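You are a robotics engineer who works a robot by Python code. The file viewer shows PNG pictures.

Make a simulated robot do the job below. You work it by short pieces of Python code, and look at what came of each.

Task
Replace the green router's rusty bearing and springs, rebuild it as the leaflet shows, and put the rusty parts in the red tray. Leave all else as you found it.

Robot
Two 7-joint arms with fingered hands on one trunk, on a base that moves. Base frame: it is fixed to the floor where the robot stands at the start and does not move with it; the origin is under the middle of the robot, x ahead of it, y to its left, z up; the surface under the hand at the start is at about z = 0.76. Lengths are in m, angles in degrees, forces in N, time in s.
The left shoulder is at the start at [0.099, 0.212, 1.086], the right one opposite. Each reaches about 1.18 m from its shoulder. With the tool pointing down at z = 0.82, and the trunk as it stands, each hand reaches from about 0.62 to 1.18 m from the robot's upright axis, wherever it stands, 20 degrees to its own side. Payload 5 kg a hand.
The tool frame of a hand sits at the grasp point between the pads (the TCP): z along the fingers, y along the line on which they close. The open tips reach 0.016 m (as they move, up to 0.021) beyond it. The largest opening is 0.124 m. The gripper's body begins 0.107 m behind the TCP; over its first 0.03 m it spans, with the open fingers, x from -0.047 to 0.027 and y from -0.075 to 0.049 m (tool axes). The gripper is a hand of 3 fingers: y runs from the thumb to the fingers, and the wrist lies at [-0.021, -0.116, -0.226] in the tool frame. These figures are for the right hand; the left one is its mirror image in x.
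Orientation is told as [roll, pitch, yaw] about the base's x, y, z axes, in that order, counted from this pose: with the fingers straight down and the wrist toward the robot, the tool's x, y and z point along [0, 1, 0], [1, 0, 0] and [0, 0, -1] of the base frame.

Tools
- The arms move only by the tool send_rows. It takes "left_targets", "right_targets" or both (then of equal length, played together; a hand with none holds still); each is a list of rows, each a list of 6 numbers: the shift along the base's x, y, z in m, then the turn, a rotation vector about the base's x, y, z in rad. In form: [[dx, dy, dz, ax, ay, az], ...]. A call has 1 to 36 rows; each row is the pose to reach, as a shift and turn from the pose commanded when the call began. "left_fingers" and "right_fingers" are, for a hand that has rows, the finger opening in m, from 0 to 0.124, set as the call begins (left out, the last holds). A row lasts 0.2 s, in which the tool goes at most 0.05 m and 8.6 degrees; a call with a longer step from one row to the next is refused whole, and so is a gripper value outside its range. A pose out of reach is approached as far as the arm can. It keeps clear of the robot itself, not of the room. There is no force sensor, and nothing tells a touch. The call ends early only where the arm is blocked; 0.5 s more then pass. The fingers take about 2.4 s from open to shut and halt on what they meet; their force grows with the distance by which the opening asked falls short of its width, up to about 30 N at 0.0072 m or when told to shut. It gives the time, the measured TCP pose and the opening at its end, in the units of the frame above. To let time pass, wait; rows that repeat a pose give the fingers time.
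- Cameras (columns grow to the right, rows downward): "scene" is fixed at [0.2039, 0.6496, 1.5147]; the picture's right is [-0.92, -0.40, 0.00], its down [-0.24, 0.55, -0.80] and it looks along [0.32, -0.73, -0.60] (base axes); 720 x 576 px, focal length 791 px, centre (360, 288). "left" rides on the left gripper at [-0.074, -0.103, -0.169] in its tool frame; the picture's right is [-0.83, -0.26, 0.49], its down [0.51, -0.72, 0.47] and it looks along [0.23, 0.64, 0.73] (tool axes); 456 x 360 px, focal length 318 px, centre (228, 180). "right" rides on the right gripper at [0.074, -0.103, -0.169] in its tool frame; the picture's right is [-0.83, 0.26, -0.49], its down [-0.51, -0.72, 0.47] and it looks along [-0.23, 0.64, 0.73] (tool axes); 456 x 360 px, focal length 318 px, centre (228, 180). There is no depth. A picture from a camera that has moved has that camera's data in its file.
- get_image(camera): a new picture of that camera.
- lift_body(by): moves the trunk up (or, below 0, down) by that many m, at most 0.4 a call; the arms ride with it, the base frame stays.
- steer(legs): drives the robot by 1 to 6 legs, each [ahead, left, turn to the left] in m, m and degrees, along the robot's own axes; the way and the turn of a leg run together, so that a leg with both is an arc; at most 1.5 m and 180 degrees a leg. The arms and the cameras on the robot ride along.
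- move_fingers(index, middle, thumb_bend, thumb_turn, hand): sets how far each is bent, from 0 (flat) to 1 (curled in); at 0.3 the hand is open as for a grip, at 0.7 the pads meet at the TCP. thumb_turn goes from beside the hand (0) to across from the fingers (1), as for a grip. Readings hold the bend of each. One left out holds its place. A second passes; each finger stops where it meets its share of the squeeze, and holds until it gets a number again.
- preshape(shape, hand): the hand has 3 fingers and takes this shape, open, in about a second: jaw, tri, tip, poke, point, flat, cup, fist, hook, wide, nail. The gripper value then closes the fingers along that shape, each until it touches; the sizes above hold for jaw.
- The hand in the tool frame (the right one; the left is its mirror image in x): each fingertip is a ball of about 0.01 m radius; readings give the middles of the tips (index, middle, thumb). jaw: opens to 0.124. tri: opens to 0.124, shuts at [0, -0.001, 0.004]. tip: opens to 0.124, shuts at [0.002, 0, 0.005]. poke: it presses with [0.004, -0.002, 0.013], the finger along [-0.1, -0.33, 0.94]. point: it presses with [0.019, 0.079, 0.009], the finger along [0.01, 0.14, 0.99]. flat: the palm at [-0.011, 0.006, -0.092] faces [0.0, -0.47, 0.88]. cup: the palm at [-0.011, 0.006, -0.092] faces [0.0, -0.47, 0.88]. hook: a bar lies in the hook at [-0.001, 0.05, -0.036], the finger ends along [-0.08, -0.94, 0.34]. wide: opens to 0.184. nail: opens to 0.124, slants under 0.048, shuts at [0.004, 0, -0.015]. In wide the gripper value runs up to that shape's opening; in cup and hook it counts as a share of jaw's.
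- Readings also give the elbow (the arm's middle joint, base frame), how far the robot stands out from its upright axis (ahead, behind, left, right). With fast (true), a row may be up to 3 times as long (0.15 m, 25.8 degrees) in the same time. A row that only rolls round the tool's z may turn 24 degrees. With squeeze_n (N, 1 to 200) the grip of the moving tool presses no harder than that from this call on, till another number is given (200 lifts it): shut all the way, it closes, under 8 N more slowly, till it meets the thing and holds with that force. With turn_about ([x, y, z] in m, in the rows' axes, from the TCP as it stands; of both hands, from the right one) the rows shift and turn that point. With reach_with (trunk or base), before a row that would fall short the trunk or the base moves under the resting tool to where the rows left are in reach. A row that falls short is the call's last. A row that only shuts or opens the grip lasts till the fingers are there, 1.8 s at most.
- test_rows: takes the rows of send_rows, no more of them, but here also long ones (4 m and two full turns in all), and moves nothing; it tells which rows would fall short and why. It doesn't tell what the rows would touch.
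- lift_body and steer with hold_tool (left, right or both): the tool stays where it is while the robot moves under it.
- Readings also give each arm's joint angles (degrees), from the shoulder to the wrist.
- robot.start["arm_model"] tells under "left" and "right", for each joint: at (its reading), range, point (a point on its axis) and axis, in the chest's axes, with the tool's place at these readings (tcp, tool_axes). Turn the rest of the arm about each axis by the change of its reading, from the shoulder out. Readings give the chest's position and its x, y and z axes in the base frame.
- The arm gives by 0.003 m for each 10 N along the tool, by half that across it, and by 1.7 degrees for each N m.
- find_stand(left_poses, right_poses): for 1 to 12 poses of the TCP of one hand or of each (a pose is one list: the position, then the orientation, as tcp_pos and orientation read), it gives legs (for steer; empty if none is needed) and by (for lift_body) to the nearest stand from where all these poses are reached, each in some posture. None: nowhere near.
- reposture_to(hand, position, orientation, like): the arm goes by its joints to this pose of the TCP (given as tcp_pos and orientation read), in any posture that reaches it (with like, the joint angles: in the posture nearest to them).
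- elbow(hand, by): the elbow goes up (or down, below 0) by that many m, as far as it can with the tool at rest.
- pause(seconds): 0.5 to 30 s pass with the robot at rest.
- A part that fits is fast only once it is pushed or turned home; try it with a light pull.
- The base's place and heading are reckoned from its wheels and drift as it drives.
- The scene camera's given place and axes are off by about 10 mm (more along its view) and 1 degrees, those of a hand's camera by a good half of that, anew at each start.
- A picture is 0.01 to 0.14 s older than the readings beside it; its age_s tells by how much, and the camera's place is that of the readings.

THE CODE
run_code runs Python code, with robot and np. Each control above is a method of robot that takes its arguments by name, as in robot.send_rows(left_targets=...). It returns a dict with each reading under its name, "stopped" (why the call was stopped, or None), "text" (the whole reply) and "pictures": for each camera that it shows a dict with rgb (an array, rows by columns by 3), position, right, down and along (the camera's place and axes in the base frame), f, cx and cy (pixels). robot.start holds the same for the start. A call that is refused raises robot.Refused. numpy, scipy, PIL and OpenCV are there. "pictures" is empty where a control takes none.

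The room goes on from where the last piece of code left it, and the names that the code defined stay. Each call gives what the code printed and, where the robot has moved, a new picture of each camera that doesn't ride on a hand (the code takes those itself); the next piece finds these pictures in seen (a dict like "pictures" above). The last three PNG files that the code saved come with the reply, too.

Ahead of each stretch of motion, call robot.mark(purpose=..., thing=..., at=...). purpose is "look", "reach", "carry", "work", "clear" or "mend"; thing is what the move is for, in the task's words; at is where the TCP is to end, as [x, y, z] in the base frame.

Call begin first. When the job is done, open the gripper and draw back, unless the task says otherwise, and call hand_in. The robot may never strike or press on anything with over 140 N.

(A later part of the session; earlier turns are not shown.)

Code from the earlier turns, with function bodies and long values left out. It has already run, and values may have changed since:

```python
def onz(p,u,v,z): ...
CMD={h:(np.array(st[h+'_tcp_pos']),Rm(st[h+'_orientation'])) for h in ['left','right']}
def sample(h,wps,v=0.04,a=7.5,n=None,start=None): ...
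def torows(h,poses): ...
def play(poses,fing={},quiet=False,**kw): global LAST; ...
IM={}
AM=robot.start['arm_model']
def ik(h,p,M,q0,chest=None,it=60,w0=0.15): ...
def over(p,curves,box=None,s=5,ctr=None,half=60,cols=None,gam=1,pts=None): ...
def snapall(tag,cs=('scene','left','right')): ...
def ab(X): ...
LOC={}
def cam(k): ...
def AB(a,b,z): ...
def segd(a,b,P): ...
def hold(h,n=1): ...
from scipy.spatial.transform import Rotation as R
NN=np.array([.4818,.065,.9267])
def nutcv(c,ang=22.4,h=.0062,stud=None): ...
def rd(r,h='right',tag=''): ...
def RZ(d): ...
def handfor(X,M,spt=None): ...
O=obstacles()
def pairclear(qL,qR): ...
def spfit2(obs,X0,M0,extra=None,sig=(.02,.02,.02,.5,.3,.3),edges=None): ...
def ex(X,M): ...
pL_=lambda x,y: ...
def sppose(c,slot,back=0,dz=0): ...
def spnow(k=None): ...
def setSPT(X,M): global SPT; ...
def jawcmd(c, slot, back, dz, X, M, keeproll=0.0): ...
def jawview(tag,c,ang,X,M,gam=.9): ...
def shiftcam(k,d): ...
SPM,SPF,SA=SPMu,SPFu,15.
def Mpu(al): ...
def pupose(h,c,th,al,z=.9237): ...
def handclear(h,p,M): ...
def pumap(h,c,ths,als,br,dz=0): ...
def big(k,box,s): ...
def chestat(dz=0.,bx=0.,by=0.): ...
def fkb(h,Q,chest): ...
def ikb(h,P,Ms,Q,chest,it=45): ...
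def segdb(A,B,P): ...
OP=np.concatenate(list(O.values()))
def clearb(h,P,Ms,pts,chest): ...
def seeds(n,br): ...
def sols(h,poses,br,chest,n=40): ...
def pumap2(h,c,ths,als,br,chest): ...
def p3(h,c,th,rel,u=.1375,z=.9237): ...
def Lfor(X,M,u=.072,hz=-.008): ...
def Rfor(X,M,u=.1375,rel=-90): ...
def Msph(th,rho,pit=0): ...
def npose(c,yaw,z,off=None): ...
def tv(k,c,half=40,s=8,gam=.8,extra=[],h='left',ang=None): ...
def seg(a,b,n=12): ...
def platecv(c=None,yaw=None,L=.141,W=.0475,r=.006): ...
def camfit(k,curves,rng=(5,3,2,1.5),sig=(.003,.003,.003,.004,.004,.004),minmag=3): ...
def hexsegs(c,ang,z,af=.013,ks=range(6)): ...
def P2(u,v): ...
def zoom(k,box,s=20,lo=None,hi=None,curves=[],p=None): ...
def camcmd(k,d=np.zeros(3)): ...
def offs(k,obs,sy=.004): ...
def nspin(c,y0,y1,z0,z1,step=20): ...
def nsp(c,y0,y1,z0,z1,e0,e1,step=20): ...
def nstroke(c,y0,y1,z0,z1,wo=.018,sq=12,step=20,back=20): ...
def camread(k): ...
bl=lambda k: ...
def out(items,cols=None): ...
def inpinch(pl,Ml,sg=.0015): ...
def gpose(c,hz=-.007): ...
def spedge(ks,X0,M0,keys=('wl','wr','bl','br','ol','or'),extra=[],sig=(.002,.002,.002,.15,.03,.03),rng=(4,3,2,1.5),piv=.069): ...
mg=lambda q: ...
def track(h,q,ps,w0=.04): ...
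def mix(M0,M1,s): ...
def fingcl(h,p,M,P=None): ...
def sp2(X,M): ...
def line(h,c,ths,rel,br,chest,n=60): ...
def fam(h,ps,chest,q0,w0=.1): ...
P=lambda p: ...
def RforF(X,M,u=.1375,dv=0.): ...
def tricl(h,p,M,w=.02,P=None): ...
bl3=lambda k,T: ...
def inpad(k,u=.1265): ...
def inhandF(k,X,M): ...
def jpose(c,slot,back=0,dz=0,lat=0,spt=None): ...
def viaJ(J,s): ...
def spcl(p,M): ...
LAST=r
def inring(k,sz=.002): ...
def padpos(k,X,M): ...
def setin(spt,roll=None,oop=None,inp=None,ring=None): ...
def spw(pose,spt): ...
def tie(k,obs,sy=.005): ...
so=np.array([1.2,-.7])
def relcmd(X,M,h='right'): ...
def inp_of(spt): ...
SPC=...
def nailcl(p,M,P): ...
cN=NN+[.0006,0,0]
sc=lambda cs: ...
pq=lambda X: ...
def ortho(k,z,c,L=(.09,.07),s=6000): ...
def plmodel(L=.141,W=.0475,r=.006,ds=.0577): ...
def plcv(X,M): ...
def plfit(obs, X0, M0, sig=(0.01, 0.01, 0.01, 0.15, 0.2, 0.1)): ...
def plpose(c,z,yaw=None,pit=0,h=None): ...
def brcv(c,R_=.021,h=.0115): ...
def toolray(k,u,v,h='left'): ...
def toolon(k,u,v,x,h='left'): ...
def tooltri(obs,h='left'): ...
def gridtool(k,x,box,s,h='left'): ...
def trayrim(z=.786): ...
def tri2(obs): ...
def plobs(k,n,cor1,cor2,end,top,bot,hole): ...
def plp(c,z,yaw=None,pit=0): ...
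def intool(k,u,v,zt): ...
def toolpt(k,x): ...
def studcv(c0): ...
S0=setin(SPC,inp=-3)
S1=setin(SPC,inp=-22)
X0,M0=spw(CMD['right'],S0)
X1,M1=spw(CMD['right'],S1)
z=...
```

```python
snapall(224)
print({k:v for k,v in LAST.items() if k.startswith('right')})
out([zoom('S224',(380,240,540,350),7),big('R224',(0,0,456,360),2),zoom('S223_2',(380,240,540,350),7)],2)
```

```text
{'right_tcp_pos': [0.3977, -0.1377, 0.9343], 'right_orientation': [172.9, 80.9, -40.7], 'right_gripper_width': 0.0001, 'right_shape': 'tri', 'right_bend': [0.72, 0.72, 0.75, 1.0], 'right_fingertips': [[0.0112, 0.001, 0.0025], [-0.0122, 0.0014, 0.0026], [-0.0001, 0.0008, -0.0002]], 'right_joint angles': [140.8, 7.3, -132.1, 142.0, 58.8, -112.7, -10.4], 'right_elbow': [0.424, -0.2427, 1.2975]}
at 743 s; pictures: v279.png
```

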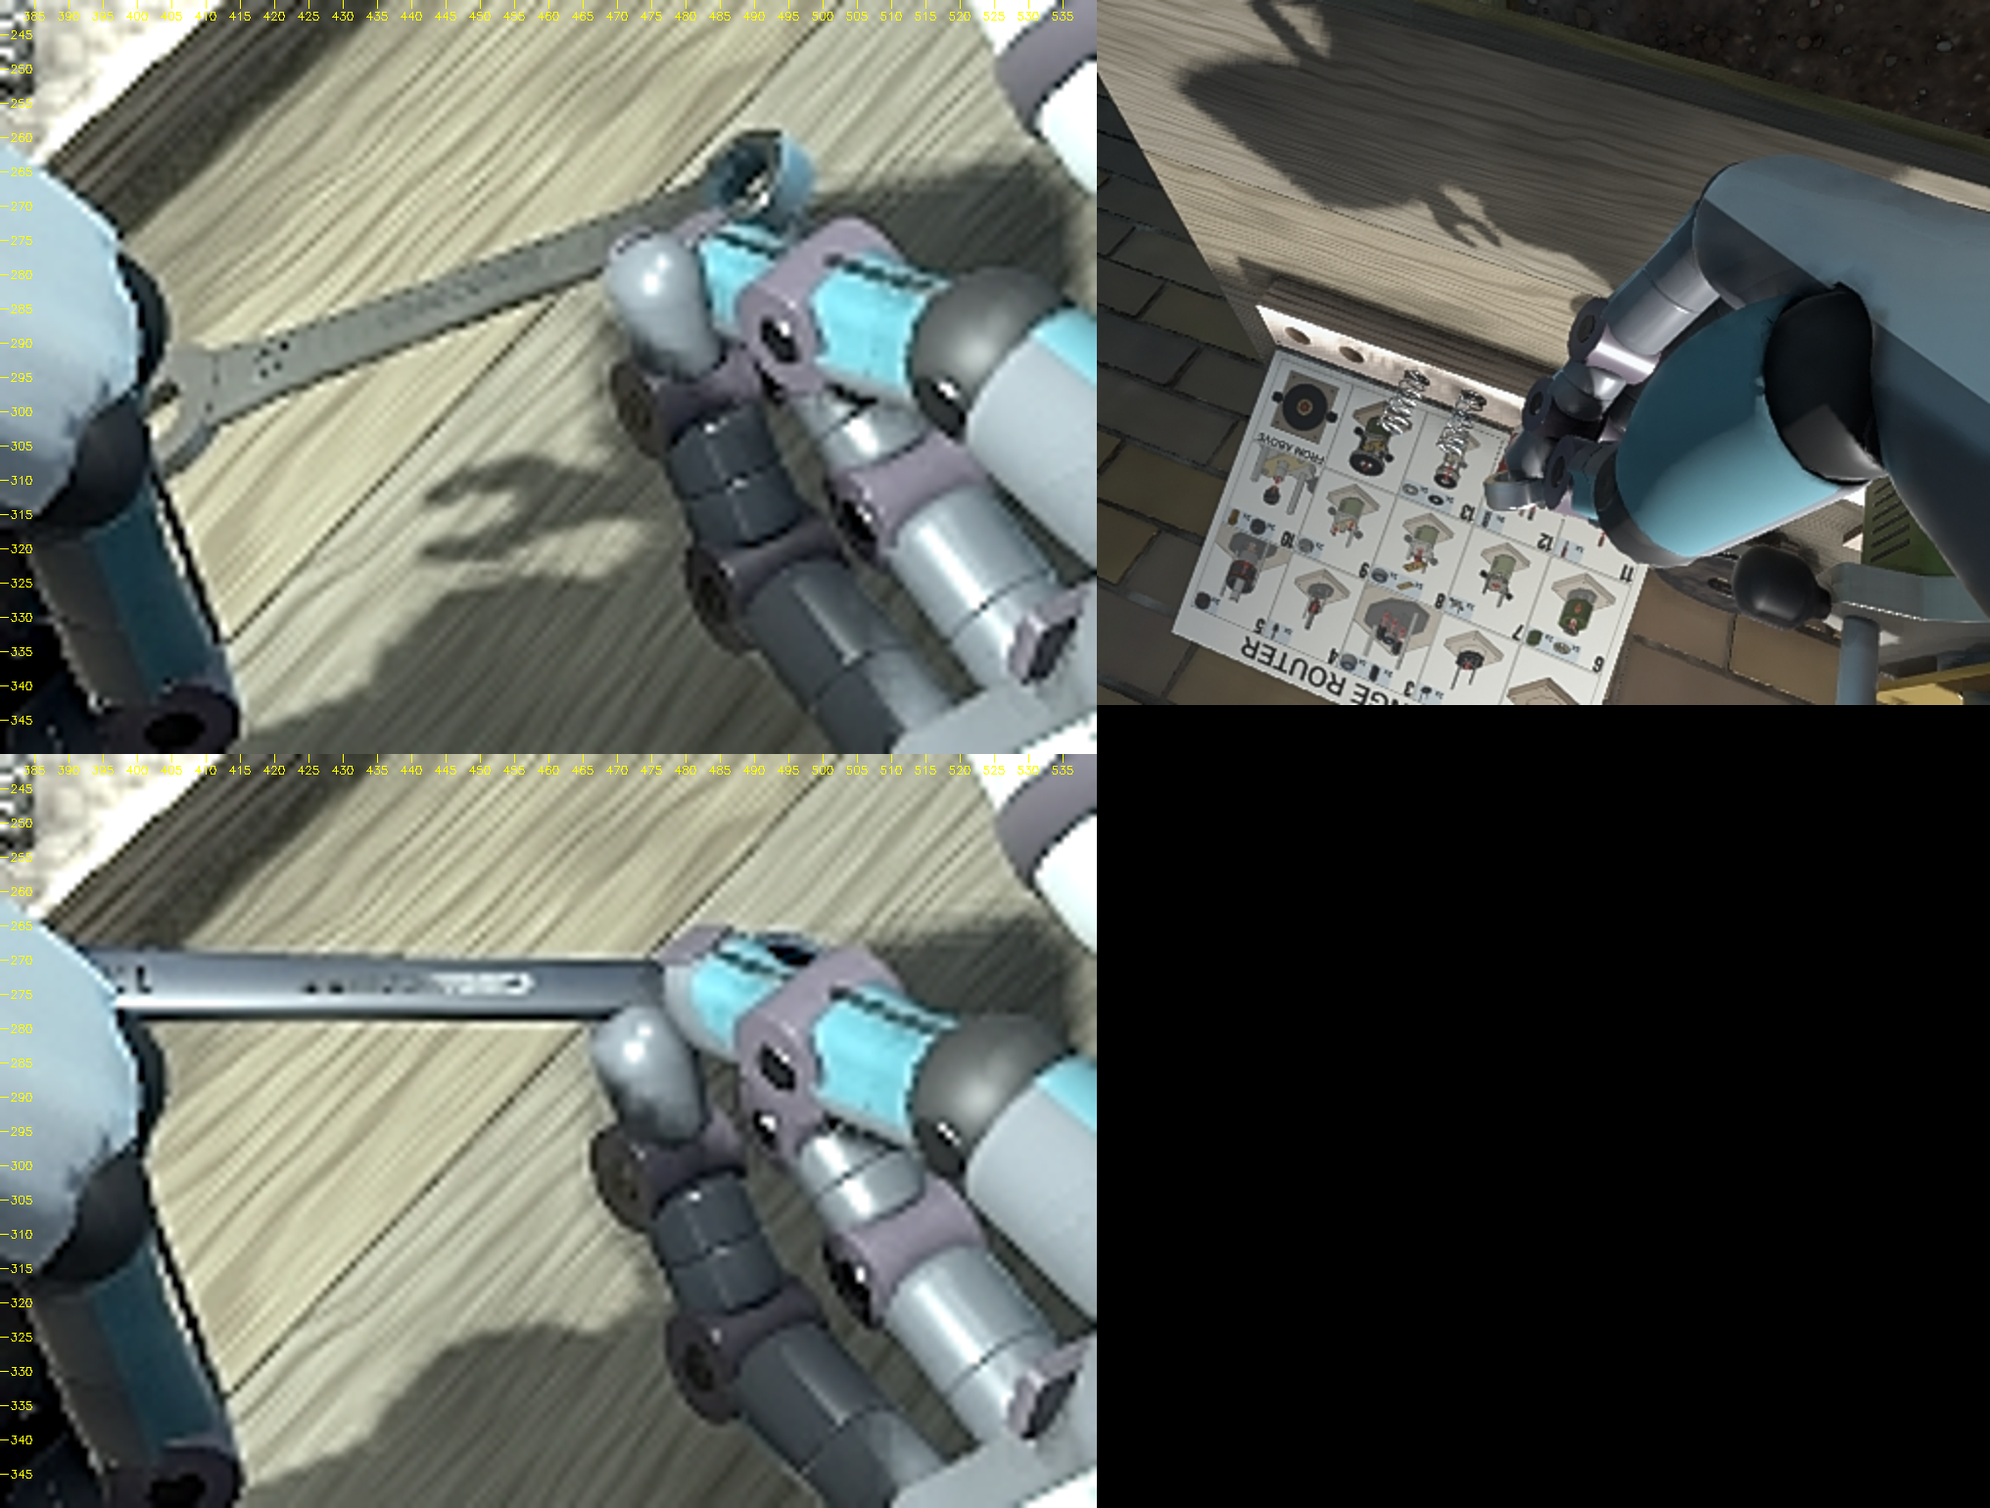

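```python
import linecache
out([zoom('R224',(180,205,270,275),11),zoom('S224',(465,250,515,290),20)])
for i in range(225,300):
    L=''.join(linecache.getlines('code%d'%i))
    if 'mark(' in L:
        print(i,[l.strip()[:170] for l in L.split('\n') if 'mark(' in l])
```

```text
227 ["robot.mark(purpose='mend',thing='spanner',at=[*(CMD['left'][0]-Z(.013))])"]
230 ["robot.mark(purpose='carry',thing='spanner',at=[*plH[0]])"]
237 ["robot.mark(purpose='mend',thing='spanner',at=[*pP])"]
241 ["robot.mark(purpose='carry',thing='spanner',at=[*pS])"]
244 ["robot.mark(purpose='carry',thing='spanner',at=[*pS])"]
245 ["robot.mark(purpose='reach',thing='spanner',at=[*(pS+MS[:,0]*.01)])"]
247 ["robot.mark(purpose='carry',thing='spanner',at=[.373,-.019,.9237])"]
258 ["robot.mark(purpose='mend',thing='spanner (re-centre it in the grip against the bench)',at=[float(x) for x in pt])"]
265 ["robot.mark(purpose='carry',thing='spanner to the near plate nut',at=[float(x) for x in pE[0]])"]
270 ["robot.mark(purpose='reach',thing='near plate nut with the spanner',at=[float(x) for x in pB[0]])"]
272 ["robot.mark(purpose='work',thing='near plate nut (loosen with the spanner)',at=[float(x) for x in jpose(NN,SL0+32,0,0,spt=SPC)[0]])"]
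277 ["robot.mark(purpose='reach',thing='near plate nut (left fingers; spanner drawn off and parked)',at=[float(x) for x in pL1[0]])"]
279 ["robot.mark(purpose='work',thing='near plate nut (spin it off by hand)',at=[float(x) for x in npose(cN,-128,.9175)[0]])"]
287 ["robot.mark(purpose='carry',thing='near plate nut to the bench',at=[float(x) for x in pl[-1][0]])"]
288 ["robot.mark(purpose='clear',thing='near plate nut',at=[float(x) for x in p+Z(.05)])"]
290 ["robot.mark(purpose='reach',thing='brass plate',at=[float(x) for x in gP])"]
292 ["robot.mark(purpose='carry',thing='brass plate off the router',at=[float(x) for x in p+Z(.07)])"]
at 743 s; pictures: v280.png
```

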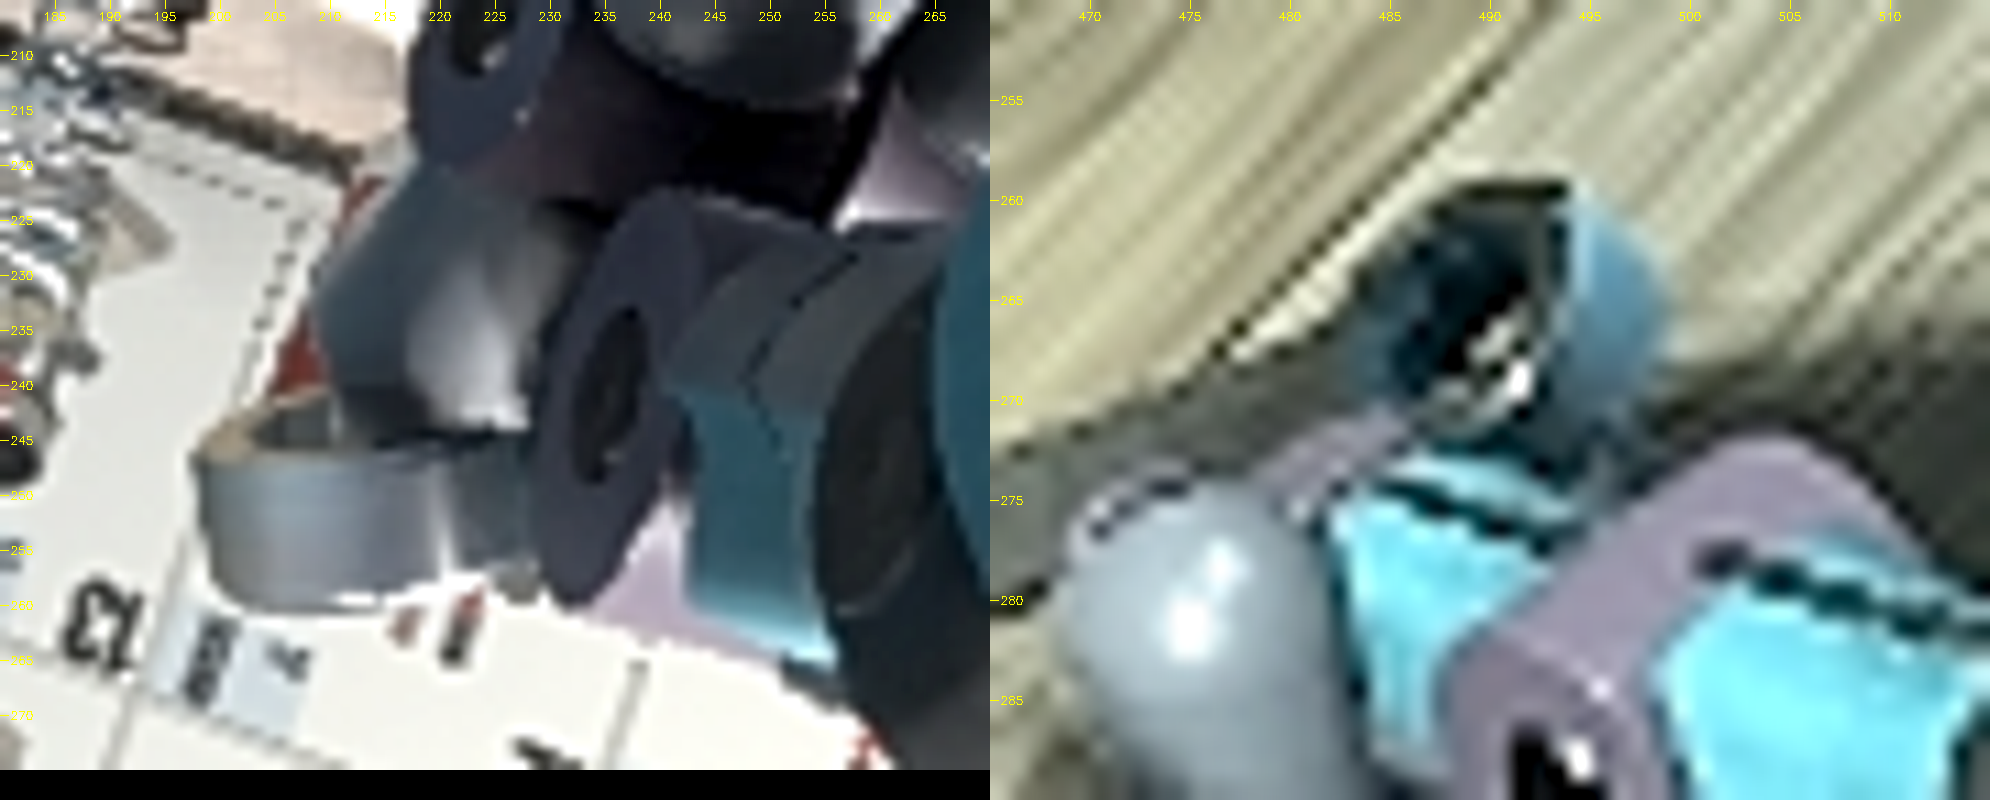

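```python
Mi=R.from_euler('xyz',[0,-40,-150],degrees=True).as_matrix();Xr=CMD['right'][0]+CMD['right'][1]@[.012,-.004,.018]
Xi=Xr-Mi@[.1495,0,0]
o=so
obs=[('S224','ring',488.5-o[0],265.3-o[1],.7),('S224','apex',406.3-o[0],298.5-o[1],1.),('S224','n13',419.5-o[0],292.3-o[1],.7),('R224','ringb',213,244,1.5),('R224','ring',213.5,256.5,2.)]
Xs,Ms=spfit2(obs,Xi,Mi,sig=(.05,.05,.05,.6,.6,.6))
print(Xs+Ms@[.1495,0,0],ab(Xs),ab(Xs+Ms@[.1495,0,0]))
out([zoom('S224',(385,250,515,320),10,curves=sc(sp2(Xs,Ms))),zoom('R224',(180,205,270,275),7,curves=sp2(Xs,Ms))])
```

```text
res [ 0.  -0.4 -0.2 -1.1  0.1  1.  -0.1  0.1  0.4 -0.3] sd [0.0008 0.002  0.0013 0.1638 0.0392 0.0122]
X [ 0.5142 -0.1555  0.8482] roll,pitch,yaw [ 20.9 -40.2 176.6]
[ 0.4001 -0.1487  0.9447] [ 0.5337 -0.0611  0.8482] [ 0.4203 -0.0748  0.9447]
at 743 s; pictures: v281.png
```

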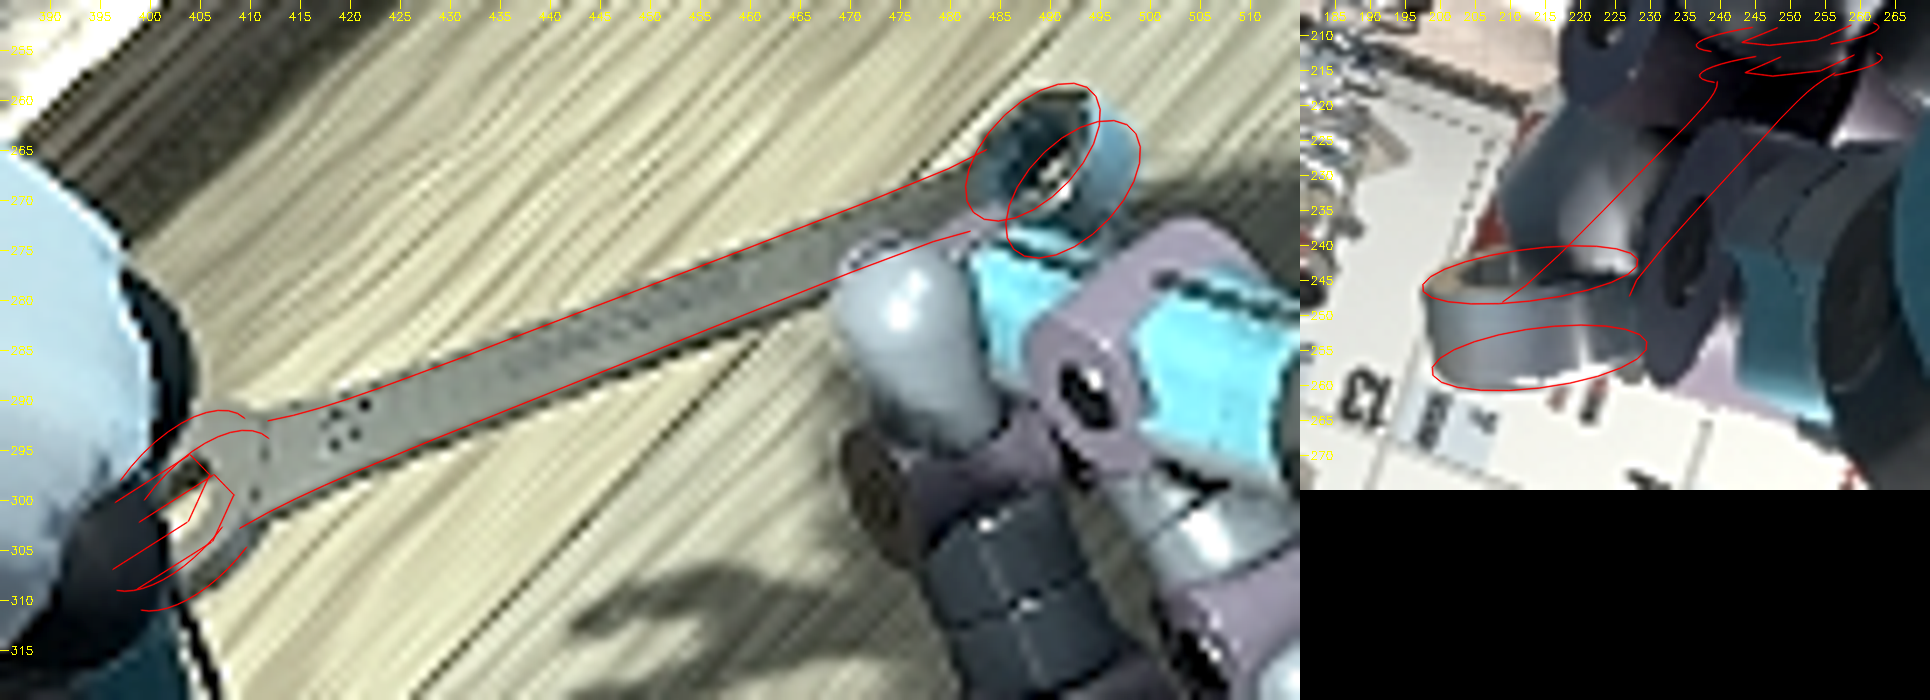

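```python
out([IM[k]['rgb'] for k in ['S147','S148','S151','S152','S154','S159']],3)
```

```text
at 743 s; pictures: v282.png
```

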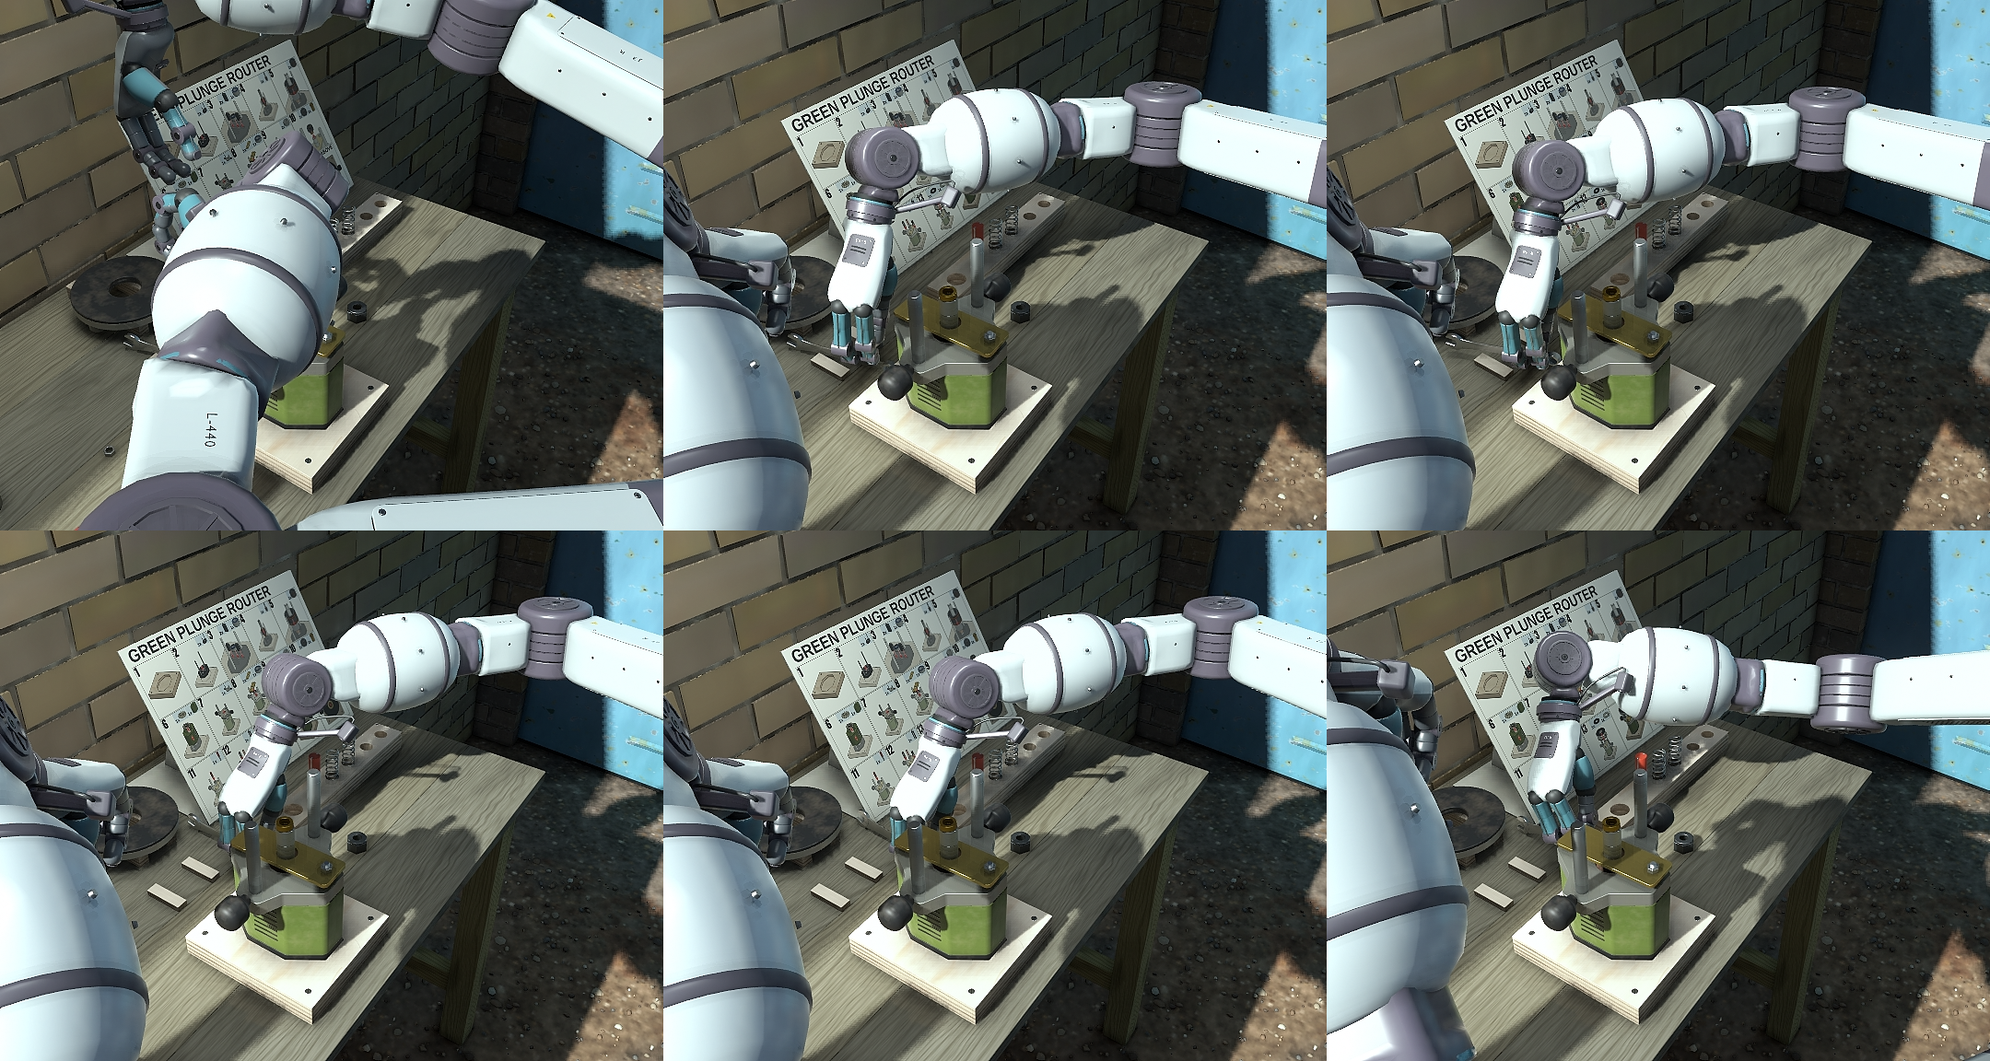

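```python
print(list(O))
edge=lambda a,z=.761:[np.array([AB(a,b,z) for b in np.linspace(-.5,.4,30)])]
LOC['R224']=camread('R224')
out([over(cam('S224'),sc(edge(.37)+edge(.37,.73)),box=(330,200,620,576),s=3,gam=.7),over(cam('R224'),edge(.37)+edge(.37,.73),box=(0,0,456,200),s=2,gam=.7)])
```

```text
['cols', 'body', 'leaf', 'rack']
at 743 s; pictures: v283.png
```

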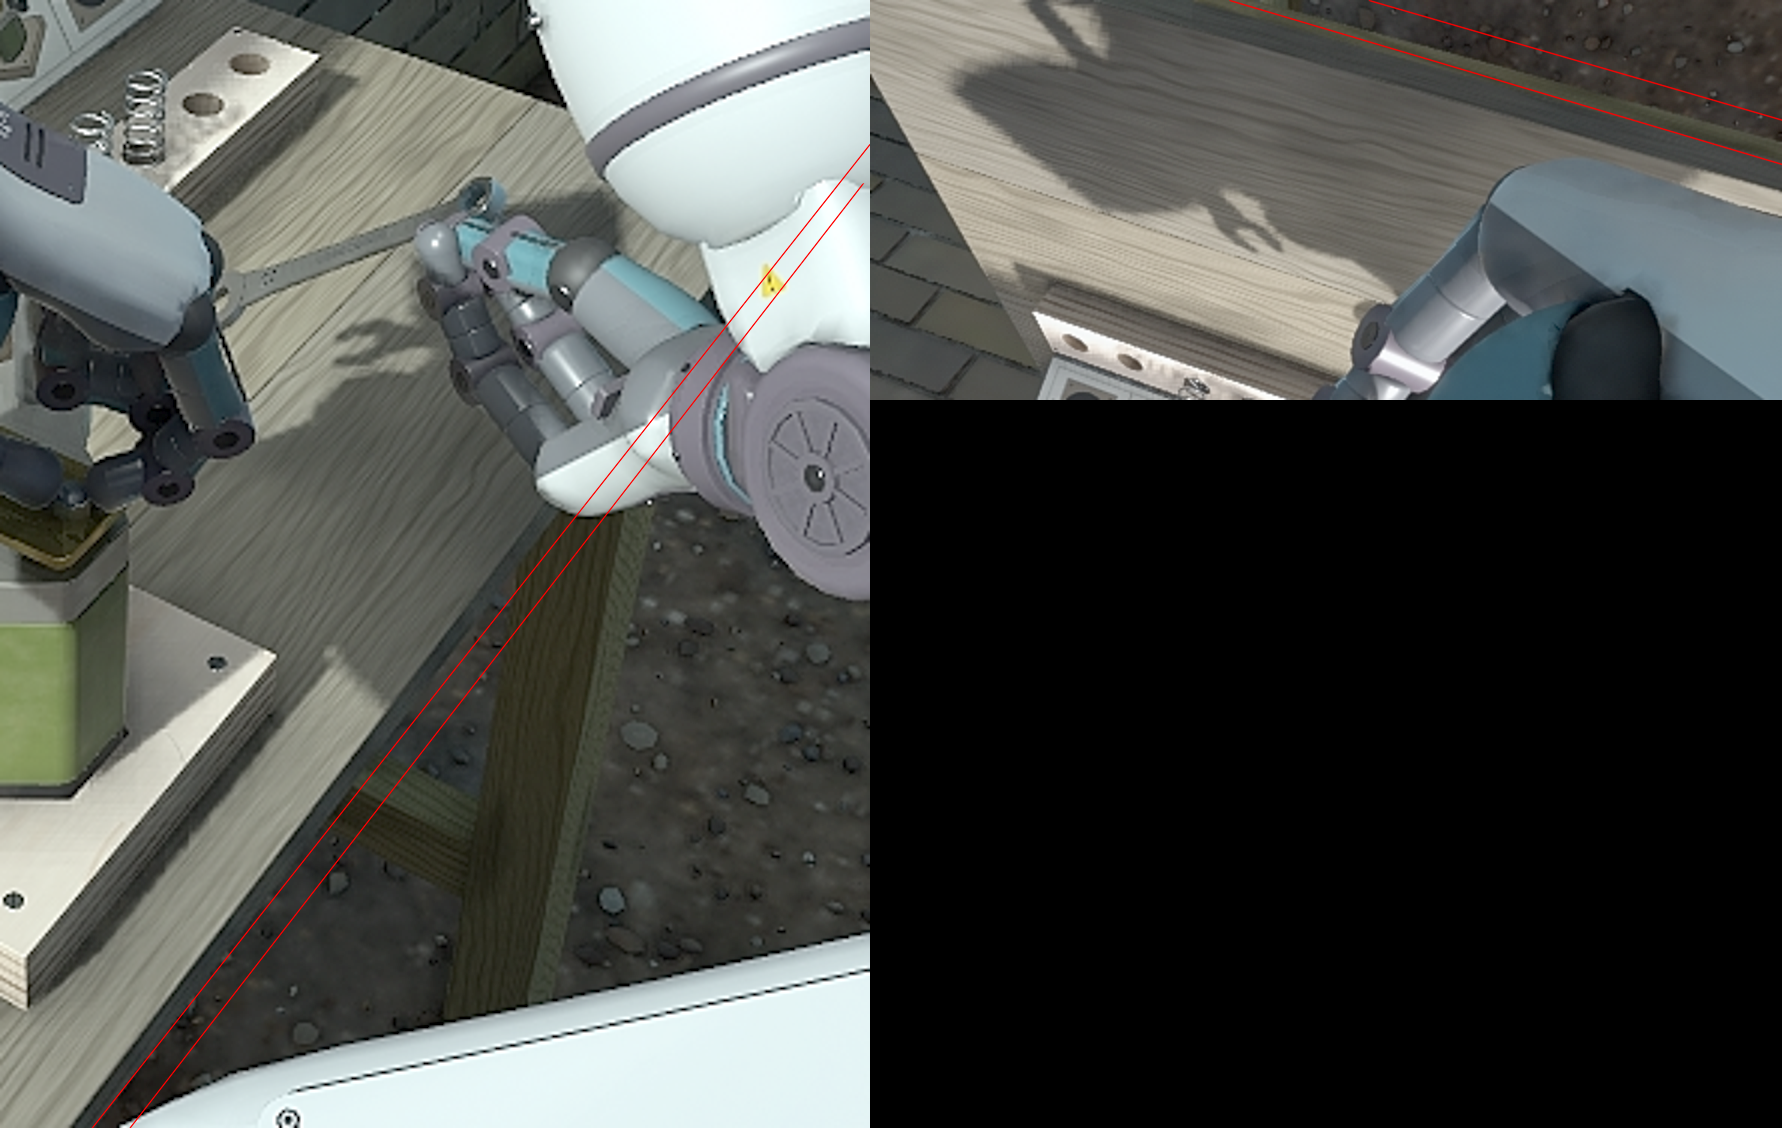

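```python
cR_=cam('R224');cS=cam('S224')
for u,v in [(145,19),(300,56),(456,95)]: print('R',ab(onz(cR_,u,v,.761)))
for u,v in [(330+440/3,200+650/3),(330+250/3,200+880/3),(330+60/3,200+1110/3)]: print('S',ab(onz(cS,u-so[0],v-so[1],.761)))
ims=[zoom('R224',(100,0,456,130),5,hi=140),zoom('S212',(400,230,600,576),3,hi=120)]
print([k for k in IM if k[0]=='S'][:10])
k0=[k for k in IM if k[0]=='S'][0]
ims.append(zoom(k0,(400,200,640,576),3,hi=120))
out([ims[0]]);out(ims[1:])
```

```text
R [ 0.398 -0.22   0.761]
R [ 0.3878 -0.0685  0.761 ]
R [0.3805 0.0625 0.761 ]
S [ 0.3809 -0.0079  0.761 ]
S [0.3823 0.1428 0.761 ]
S [0.3836 0.2671 0.761 ]
['S3', 'S0', 'S4', 'S5', 'S6', 'S7', 'S8', 'S9', 'S10', 'S11']
at 743 s; pictures: v284.png, v285.png
```

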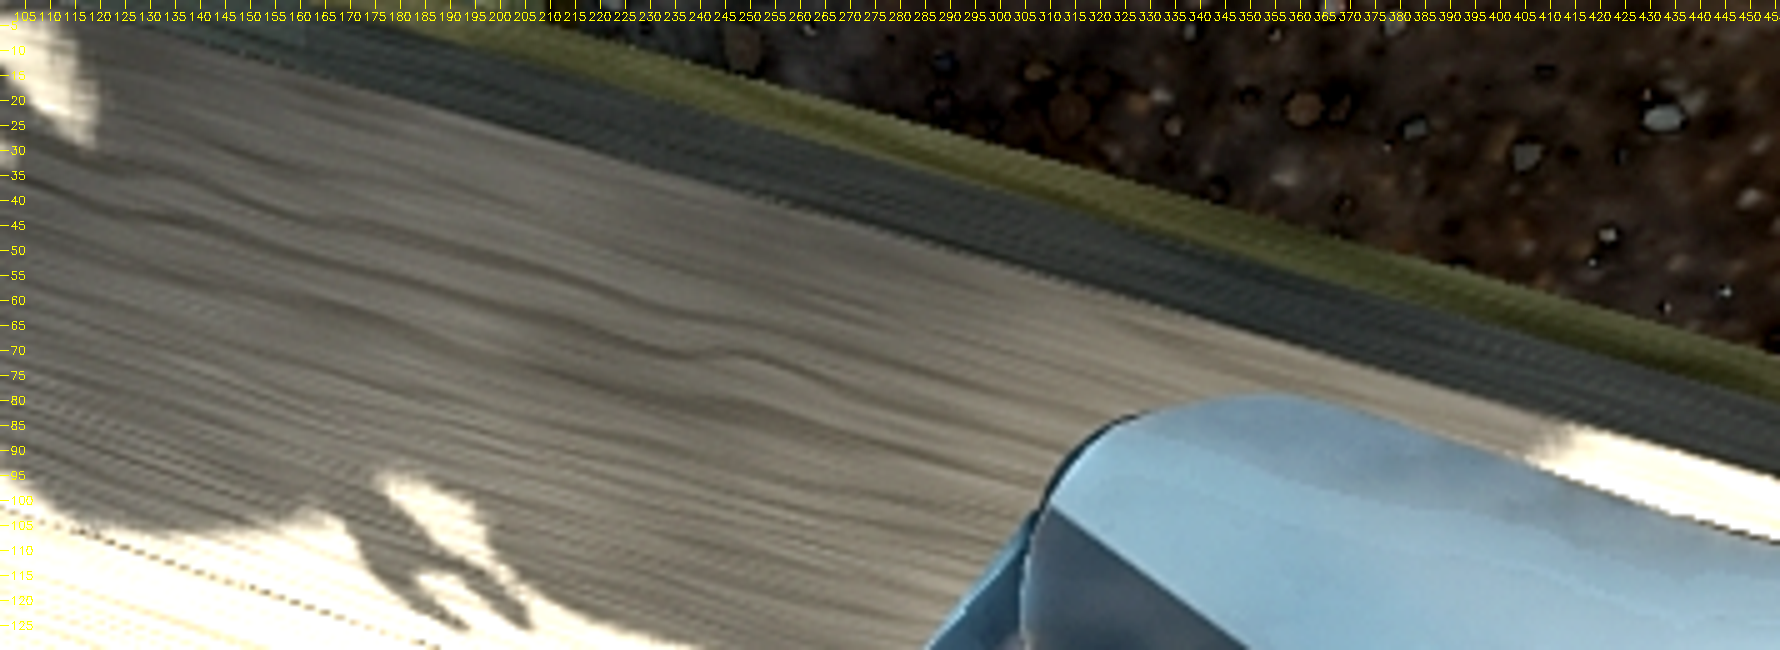

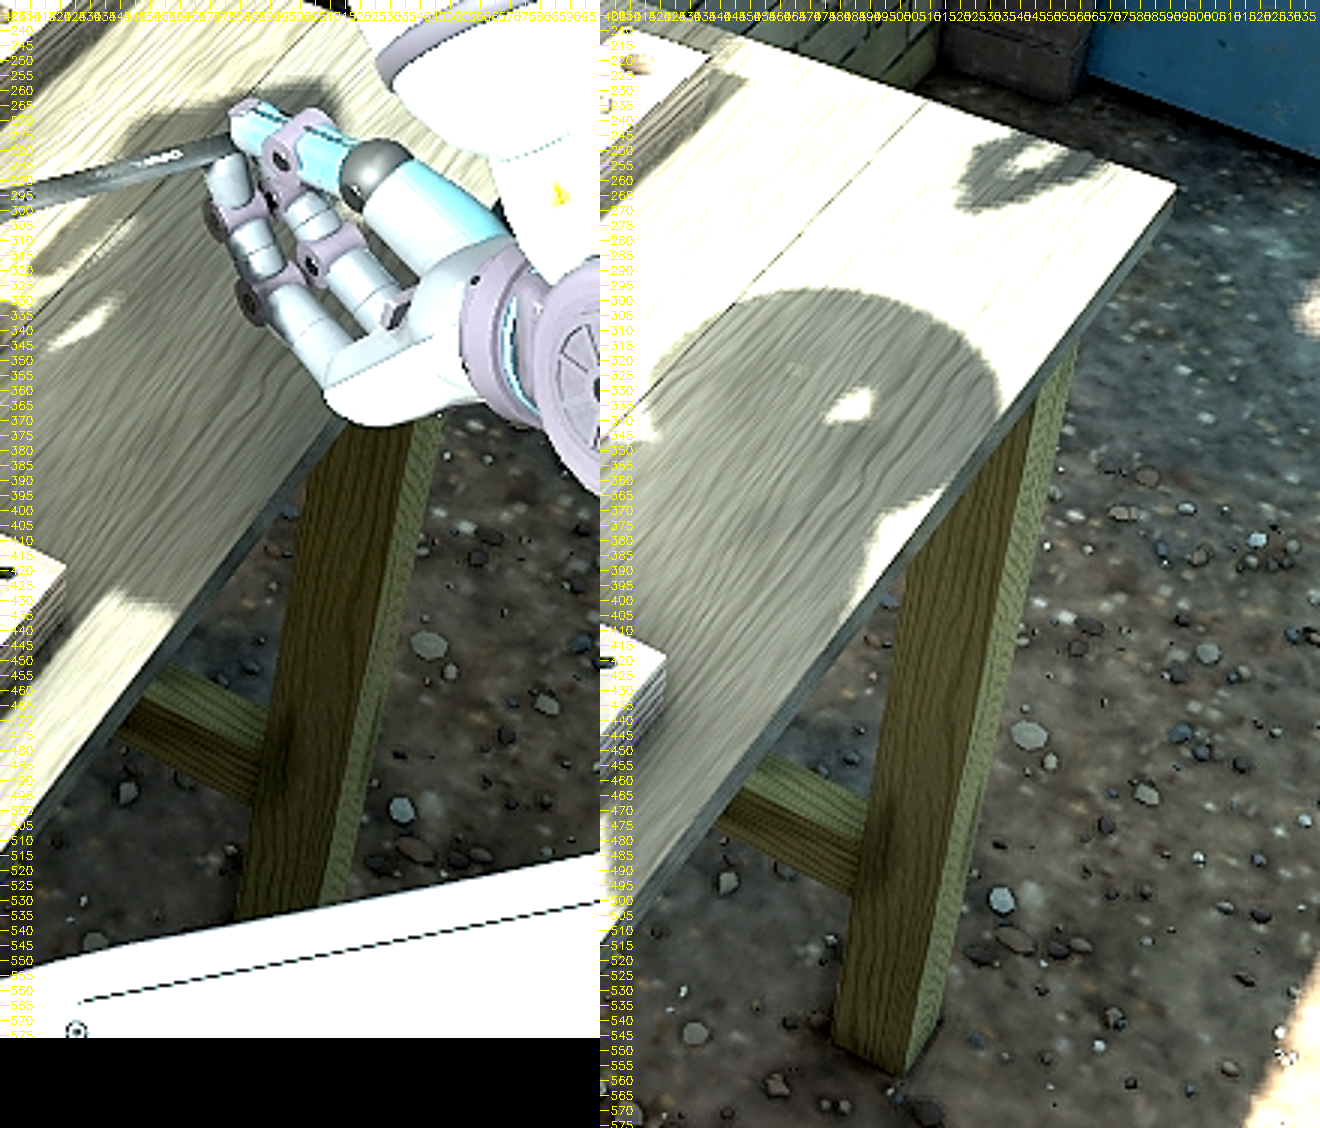

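```python
AE=.382
print([ab(onz(cR_,u,v,.761))[0] for u,v in [(150,11),(300,53),(456,95)]])
SF=setin(SPC,roll=-6,oop=0,inp=0,ring=[.0112,0.,.007])
qR=np.array(LAST['right_joint angles']);RG_=np.array(AM['right']['range']);print(RG_.T)
def ringpose(a,b,z,th,spt=SF,rho=0,pit=0):
    M=Msph(th,rho,pit);return handfor(AB(a,b,z)-M@[.1495,0,-.00275],M,spt)
for dz in (.1,0,-.1,-.2):
    ch=chestat(dz)
    for b in (-.05,-.15,-.25):
        row=[]
        for th in (-190,-170,-150,-130,-110,-95):
            p,M=ringpose(.34,b,.762,th)
            q=qR.copy();p0,M0=CMD['right']
            for s in np.linspace(0,1,8)[1:]: q,e=ik('right',p0*(1-s)+p*s,mix(M0,M,s),q,chest=ch,it=25)
            mg=np.minimum(q-RG_[:,0],RG_[:,1]-q)
            row.append('%s(%d j%d)'%('ok' if e<.001 else '%.3f'%e,mg.min(),mg.argmin()+1))
        print(dz,b,row)
```

```text
[np.float64(0.3883), np.float64(0.385), np.float64(0.3805)]
[[ -66.  -23. -147.    2. -164. -115. -172.]
 [ 170.  147.  147.  144.  164.  115.  172.]]
0.1 -0.05 ['ok(11 j6)', 'ok(10 j6)', 'ok(8 j3)', 'ok(4 j3)', '0.032(2 j3)', 'ok(4 j4)']
0.1 -0.15 ['ok(10 j6)', 'ok(9 j3)', 'ok(4 j3)', '0.027(2 j3)', 'ok(2 j4)', '0.027(2 j4)']
0.1 -0.25 ['ok(8 j6)', 'ok(6 j6)', '0.008(2 j3)', '0.080(2 j3)', '0.030(2 j4)', '0.038(2 j4)']
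0 -0.05 ['ok(12 j6)', 'ok(13 j6)', 'ok(13 j6)', 'ok(6 j4)', '0.039(2 j4)', '0.098(2 j3)']
0 -0.15 ['ok(11 j6)', 'ok(10 j3)', 'ok(5 j4)', '0.043(2 j3)', '0.131(2 j3)', '0.170(2 j4)']
0 -0.25 ['ok(8 j6)', 'ok(6 j3)', '0.035(2 j3)', '0.125(2 j3)', '0.174(2 j4)', '0.200(2 j4)']
-0.1 -0.05 ['ok(11 j6)', 'ok(11 j6)', 'ok(8 j4)', '0.030(2 j4)', '0.116(2 j4)', '0.191(2 j4)']
-0.1 -0.15 ['ok(10 j6)', 'ok(6 j4)', '0.042(2 j4)', '0.125(2 j4)', '0.220(2 j4)', '0.278(2 j3)']
-0.1 -0.25 ['ok(6 j4)', '0.040(2 j4)', '0.120(2 j4)', '0.211(2 j3)', '0.336(2 j4)', '0.487(2 j2)']
-0.2 -0.05 ['ok(2 j6)', 'ok(2 j6)', '0.002(2 j1)', '0.060(2 j1)', '0.141(2 j1)', '0.216(2 j1)']
-0.2 -0.15 ['ok(2 j6)', '0.008(2 j1)', '0.078(2 j1)', '0.154(2 j1)', '0.244(2 j1)', '0.422(2 j4)']
-0.2 -0.25 ['0.033(2 j1)', '0.083(2 j1)', '0.155(2 j1)', '0.239(2 j1)', '0.541(2 j4)', '0.447(2 j2)']
at 743 s; pictures: none, as the robot has not moved
```

```python
AE=.383
SH=relcmd(Xs,Ms);print(inp_of(SH),SH[0]+SH[1]@[.1495,0,-.00275])
def handpts(p,M,w=.0):
    # rough capsules of the right hand in tri shape
    cs=[([s*.015,.04,-.09],[s*.013,.04+w/2,-.04],.013) for s in(1,-1)]+[([s*.013,.04+w/2,-.04],[s*.012,.002+w/2,.004],.011) for s in(1,-1)]+[([0,-.045,-.11],[0,-.035-w/2,-.05],.022),([0,-.035-w/2,-.02],[0,-.002-w/2,.002],.012),([-.01,.02,-.10],[-.015,-.03,-.15],.038)]
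    return [(p+M@a,p+M@b,r) for a,b,r in cs]
def tabcl(p,M,w=0.):
    o=[]
    for a,b,r in handpts(p,M,w):
        P=np.array([ab(a+(b-a)*s) for s in np.linspace(0,1,9)])
        o.append((np.hypot(np.maximum(AE-P[:,0],0),np.maximum(P[:,2]-.761,0))-r).min())
    return np.round(o,3)
for frac in (1,.5,0):
  for b in (0,-.05):
    row=[]
    for th in (170,180,190,200):
        Mf=Msph(th,0,0);Mr=Msph(th,20.9*(1-frac),-40.2*(1-frac))
        ring=AB(.335,b,.763);Mh=Mr@SH[1].T;p=ring-Mh@(SH[0]+SH[1]@[.1495,0,-.00275])
        q=qR.copy();p0,M0=CMD['right']
        for s in np.linspace(0,1,8)[1:]: q,e=ik('right',p0*(1-s)+p*s,mix(M0,Mh,s),q,it=25)
        mg=np.minimum(q-RG_[:,0],RG_[:,1]-q)
        row.append('%s(%d j%d) cl %.3f'%('ok' if e<.001 else '%.3f'%e,mg.min(),mg.argmin()+1,tabcl(p,Mh).min()))
    print(frac,b,row)
```

```text
[ 12.7171 -47.2274 -54.1056] [ 0.0106 -0.0113  0.0081]
1 0 ['0.100(2 j2) cl 0.015', '0.122(2 j2) cl 0.025', '0.148(2 j2) cl 0.029', '0.177(2 j2) cl 0.033']
1 -0.05 ['0.113(2 j2) cl 0.015', '0.140(2 j2) cl 0.025', '0.172(2 j2) cl 0.029', '0.208(2 j2) cl 0.033']
0.5 0 ['0.026(2 j2) cl 0.022', '0.051(2 j2) cl 0.026', '0.080(2 j2) cl 0.030', '0.115(2 j2) cl 0.034']
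0.5 -0.05 ['0.053(2 j3) cl 0.022', '0.084(2 j2) cl 0.026', '0.118(2 j2) cl 0.030', '0.158(2 j2) cl 0.034']
0 0 ['ok(5 j6) cl 0.028', 'ok(3 j3) cl 0.031', '0.018(2 j3) cl 0.035', '0.057(2 j3) cl 0.039']
0 -0.05 ['ok(2 j3) cl 0.028', '0.018(2 j3) cl 0.031', '0.059(2 j3) cl 0.035', '0.102(2 j3) cl 0.039']
at 743 s; pictures: none, as the robot has not moved
```

```python
ringT=SH[0]+SH[1]@[.1495,0,-.00275];p0,M0=CMD['right']
low=min(c[:,2].min() for c in sp2(Xs,Ms));rg0=p0+M0@ringT;print(low,rg0,ab(rg0))
zt=rg0[2]-(low-.7615)
M1=RZ(-3)@M0
def byring(a,b,z,M): return AB(a,b,z)-M@ringT,M
st1=sample('right',[byring(.395,-.035,zt+.045,mix(M0,M1,.5))+(.014,),byring(.366,.0,zt+.008,M1)+(.014,),byring(.365,.002,zt,M1)+(.005,)])
Xt,Mt=spw(st1[-1],SH);jaw=Xt+Mt@[-.008,0,-.003];print('jaw',ab(jaw))
Lr=.1575;st2=[]
az0=np.arctan2(*(ab(st1[-1][0]+M1@ringT)-ab(jaw))[1::-1])%(2*np.pi);el0=np.arcsin((zt-jaw[2])/Lr);print(np.degrees([az0,el0]))
for s in np.linspace(0,1,12)[1:]:
    az=az0*(1-s)+np.radians(196)*s;el=el0*(1-s)+np.radians(1.5)*s;j=ab(jaw)
    st2.append(byring(j[0]+Lr*np.cos(el)*np.cos(az),j[1]+Lr*np.cos(el)*np.sin(az),.763+Lr*np.sin(el),M1))
qL=np.array(LAST['left_joint angles'])
for (p,M),(q,e) in zip(st1+st2,track('right',qR,st1+st2)):
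    X_,M_=spw((p,M),SH)
    print(ab(p+M@ringT).round(3),round(e,4),q.round(),'pair',round(pairclear(qL,q),3),'tab',tabcl(p,M).min(),'sp',round(segd(X_,X_+M_[:,0]*.15,OP).min(),3))
r=robot.test_rows(right_targets=torows('right',st1+st2));print(r['text'][:600])
```

```text
0.8368111080969314 [ 0.3984 -0.1496  0.9427] [ 0.4187 -0.076   0.9427]
jaw [0.4849 0.0101 0.7656]
[183.8648  40.2516]
[ 0.415 -0.07   0.938] 0.0 [ 146.    1. -136.  141.   63. -106.   -5.] pair 0.115 tab 0.101 sp 0.096
[ 0.41  -0.06   0.931] 0.0 [ 146.   -3. -137.  140.   65. -104.   -3.] pair 0.111 tab 0.096 sp 0.093
[ 0.404 -0.05   0.923] 0.0 [ 146.   -5. -136.  138.   66. -103.   -2.] pair 0.107 tab 0.09 sp 0.091
[ 0.398 -0.04   0.916] 0.0 [ 145.   -7. -136.  137.   68. -103.   -1.] pair 0.102 tab 0.084 sp 0.091
[ 0.392 -0.031  0.908] 0.0 [ 144.   -9. -136.  136.   69. -103.   -0.] pair 0.098 tab 0.077 sp 0.092
[ 0.385 -0.023  0.899] 0.0 [ 143.  -10. -136.  135.   70. -103.    1.] pair 0.094 tab 0.07 sp 0.09
[ 0.378 -0.014  0.891] 0.0 [ 141.  -12. -136.  133.   71. -104.    1.] pair 0.09 tab 0.064 sp 0.083
[ 0.371 -0.006  0.882] 0.0 [ 140.  -13. -135.  132.   72. -104.    2.] pair 0.085 tab 0.06 sp 0.078
[0.366 0.    0.874] 0.0 [ 139.  -14. -135.  131.   72. -105.    3.] pair 0.081 tab 0.056 sp 0.075
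[0.365 0.002 0.87 ] 0.0 [ 138.  -14. -135.  130.   72. -105.    3.] pair 0.078 tab 0.053 sp 0.075
[0.365 0.002 0.867] 0.0 [ 138.  -14. -136.  130.   72. -105.    3.] pair 0.076 tab 0.051 sp 0.076
[ 0.359 -0.001  0.857] 0.0 [ 136.  -15. -136.  130.   71. -106.    4.] pair 0.072 tab 0.049 sp 0.084
[ 0.354 -0.004  0.849] 0.0 [ 135.  -15. -137.  130.   71. -106.    5.] pair 0.068 tab 0.049 sp 0.092
[ 0.349 -0.007  0.841] 0.0 [ 134.  -15. -138.  130.   70. -107.    6.] pair 0.064 tab 0.049 sp 0.1
[ 0.345 -0.01   0.832] 0.0 [ 132.  -16. -138.  130.   70. -107.    7.] pair 0.06 tab 0.047 sp 0.108
[ 0.342 -0.014  0.824] 0.0 [ 131.  -16. -139.  129.   69. -108.    7.] pair 0.055 tab 0.045 sp 0.116
[ 0.339 -0.017  0.815] 0.0 [ 129.  -16. -140.  129.   68. -108.    8.] pair 0.05 tab 0.042 sp 0.124
[ 0.336 -0.02   0.805] 0.0 [ 128.  -16. -141.  129.   67. -108.    9.] pair 0.045 tab 0.038 sp 0.133
[ 0.335 -0.024  0.796] 0.0 [ 127.  -15. -142.  128.   66. -109.    9.] pair 0.041 tab 0.034 sp 0.141
[ 0.334 -0.027  0.786] 0.0 [ 125.  -15. -143.  128.   65. -109.    9.] pair 0.037 tab 0.032 sp 0.149
[ 0.333 -0.03   0.777] 0.0 [ 124.  -15. -143.  127.   64. -110.    9.] pair 0.033 tab 0.031 sp 0.157
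[ 0.334 -0.033  0.767] 0.0 [ 122.  -14. -144.  126.   63. -110.    9.] pair 0.03 tab 0.03 sp 0.164
every row is in reach
right fingertips at the last pose, as now bent (base frame): [[0.319, -0.091, 0.757], [0.333, -0.072, 0.757], [0.323, -0.08, 0.757]]
at 743 s; pictures: scene
```

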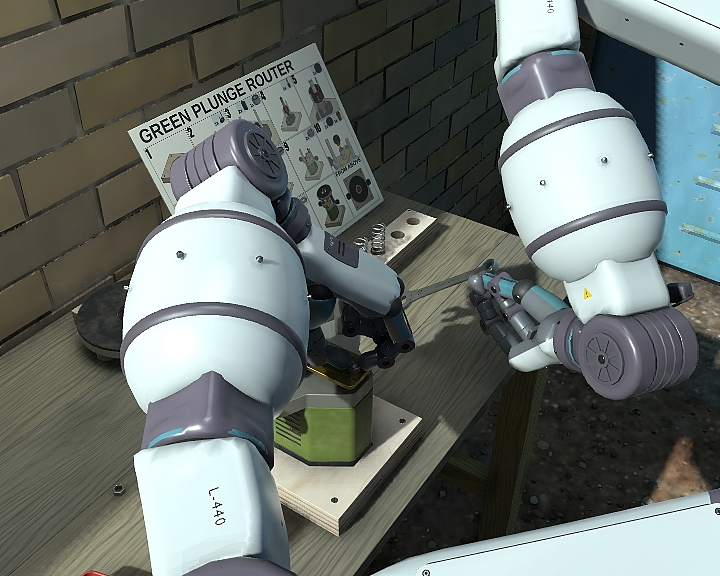

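```python
robot.mark(purpose='mend',thing='spanner (slipped in the grip; lay it down to take it anew)',at=[float(v) for v in st2[-1][0]])
n=len(st1)
pl=hold('left',2)+[npose(cN,-153+(78)*s,.915+.001*s) for s in np.linspace(0,1,n-1)[1:]]
r=play({'right':st1,'left':pl},{'left':.02},quiet=True);rd(r);rd(r,'left');print(r['right_joint angles'],r['right_fingertips'])
snapall(225);LOC['R225']=camread('R225');LOC['L225']=camread('L225')
Xe,Me=spw(CMD['right'],SH)
out([over(cam('S225'),sc(sp2(Xe,Me)),box=(340,330,560,480),s=4),over(cam('L225'),sp2(Xe,Me),box=(0,0,456,360),s=2),over(cam('R225'),sp2(Xe,Me),box=(100,100,456,360),s=3)],2)
```

```text
t 745.7 w 0.0001 [0.36, -0.049, 0.857] [172.9, 80.9, -43.6] err [-0.7  2.2  2.3] [0.0112, 0.001, 0.0025] [-0.0001, 0.0008, -0.0002] None 
 t 745.7 w 0.0205 [0.4851, 0.0676, 0.9195] [-0.3, 0.0, -75.0] err [-1.3  2.   3.5] [-0.0052, 0.0211, -0.0141] [-0.0024, -0.0207, -0.0163] None 
[129.2, -7.2, -131.7, 129.7, 65.3, -115.3, -1.7] [[0.0112, 0.001, 0.0025], [-0.0122, 0.0014, 0.0026], [-0.0001, 0.0008, -0.0002]]
at 746 s; pictures: scene, v286.png
```

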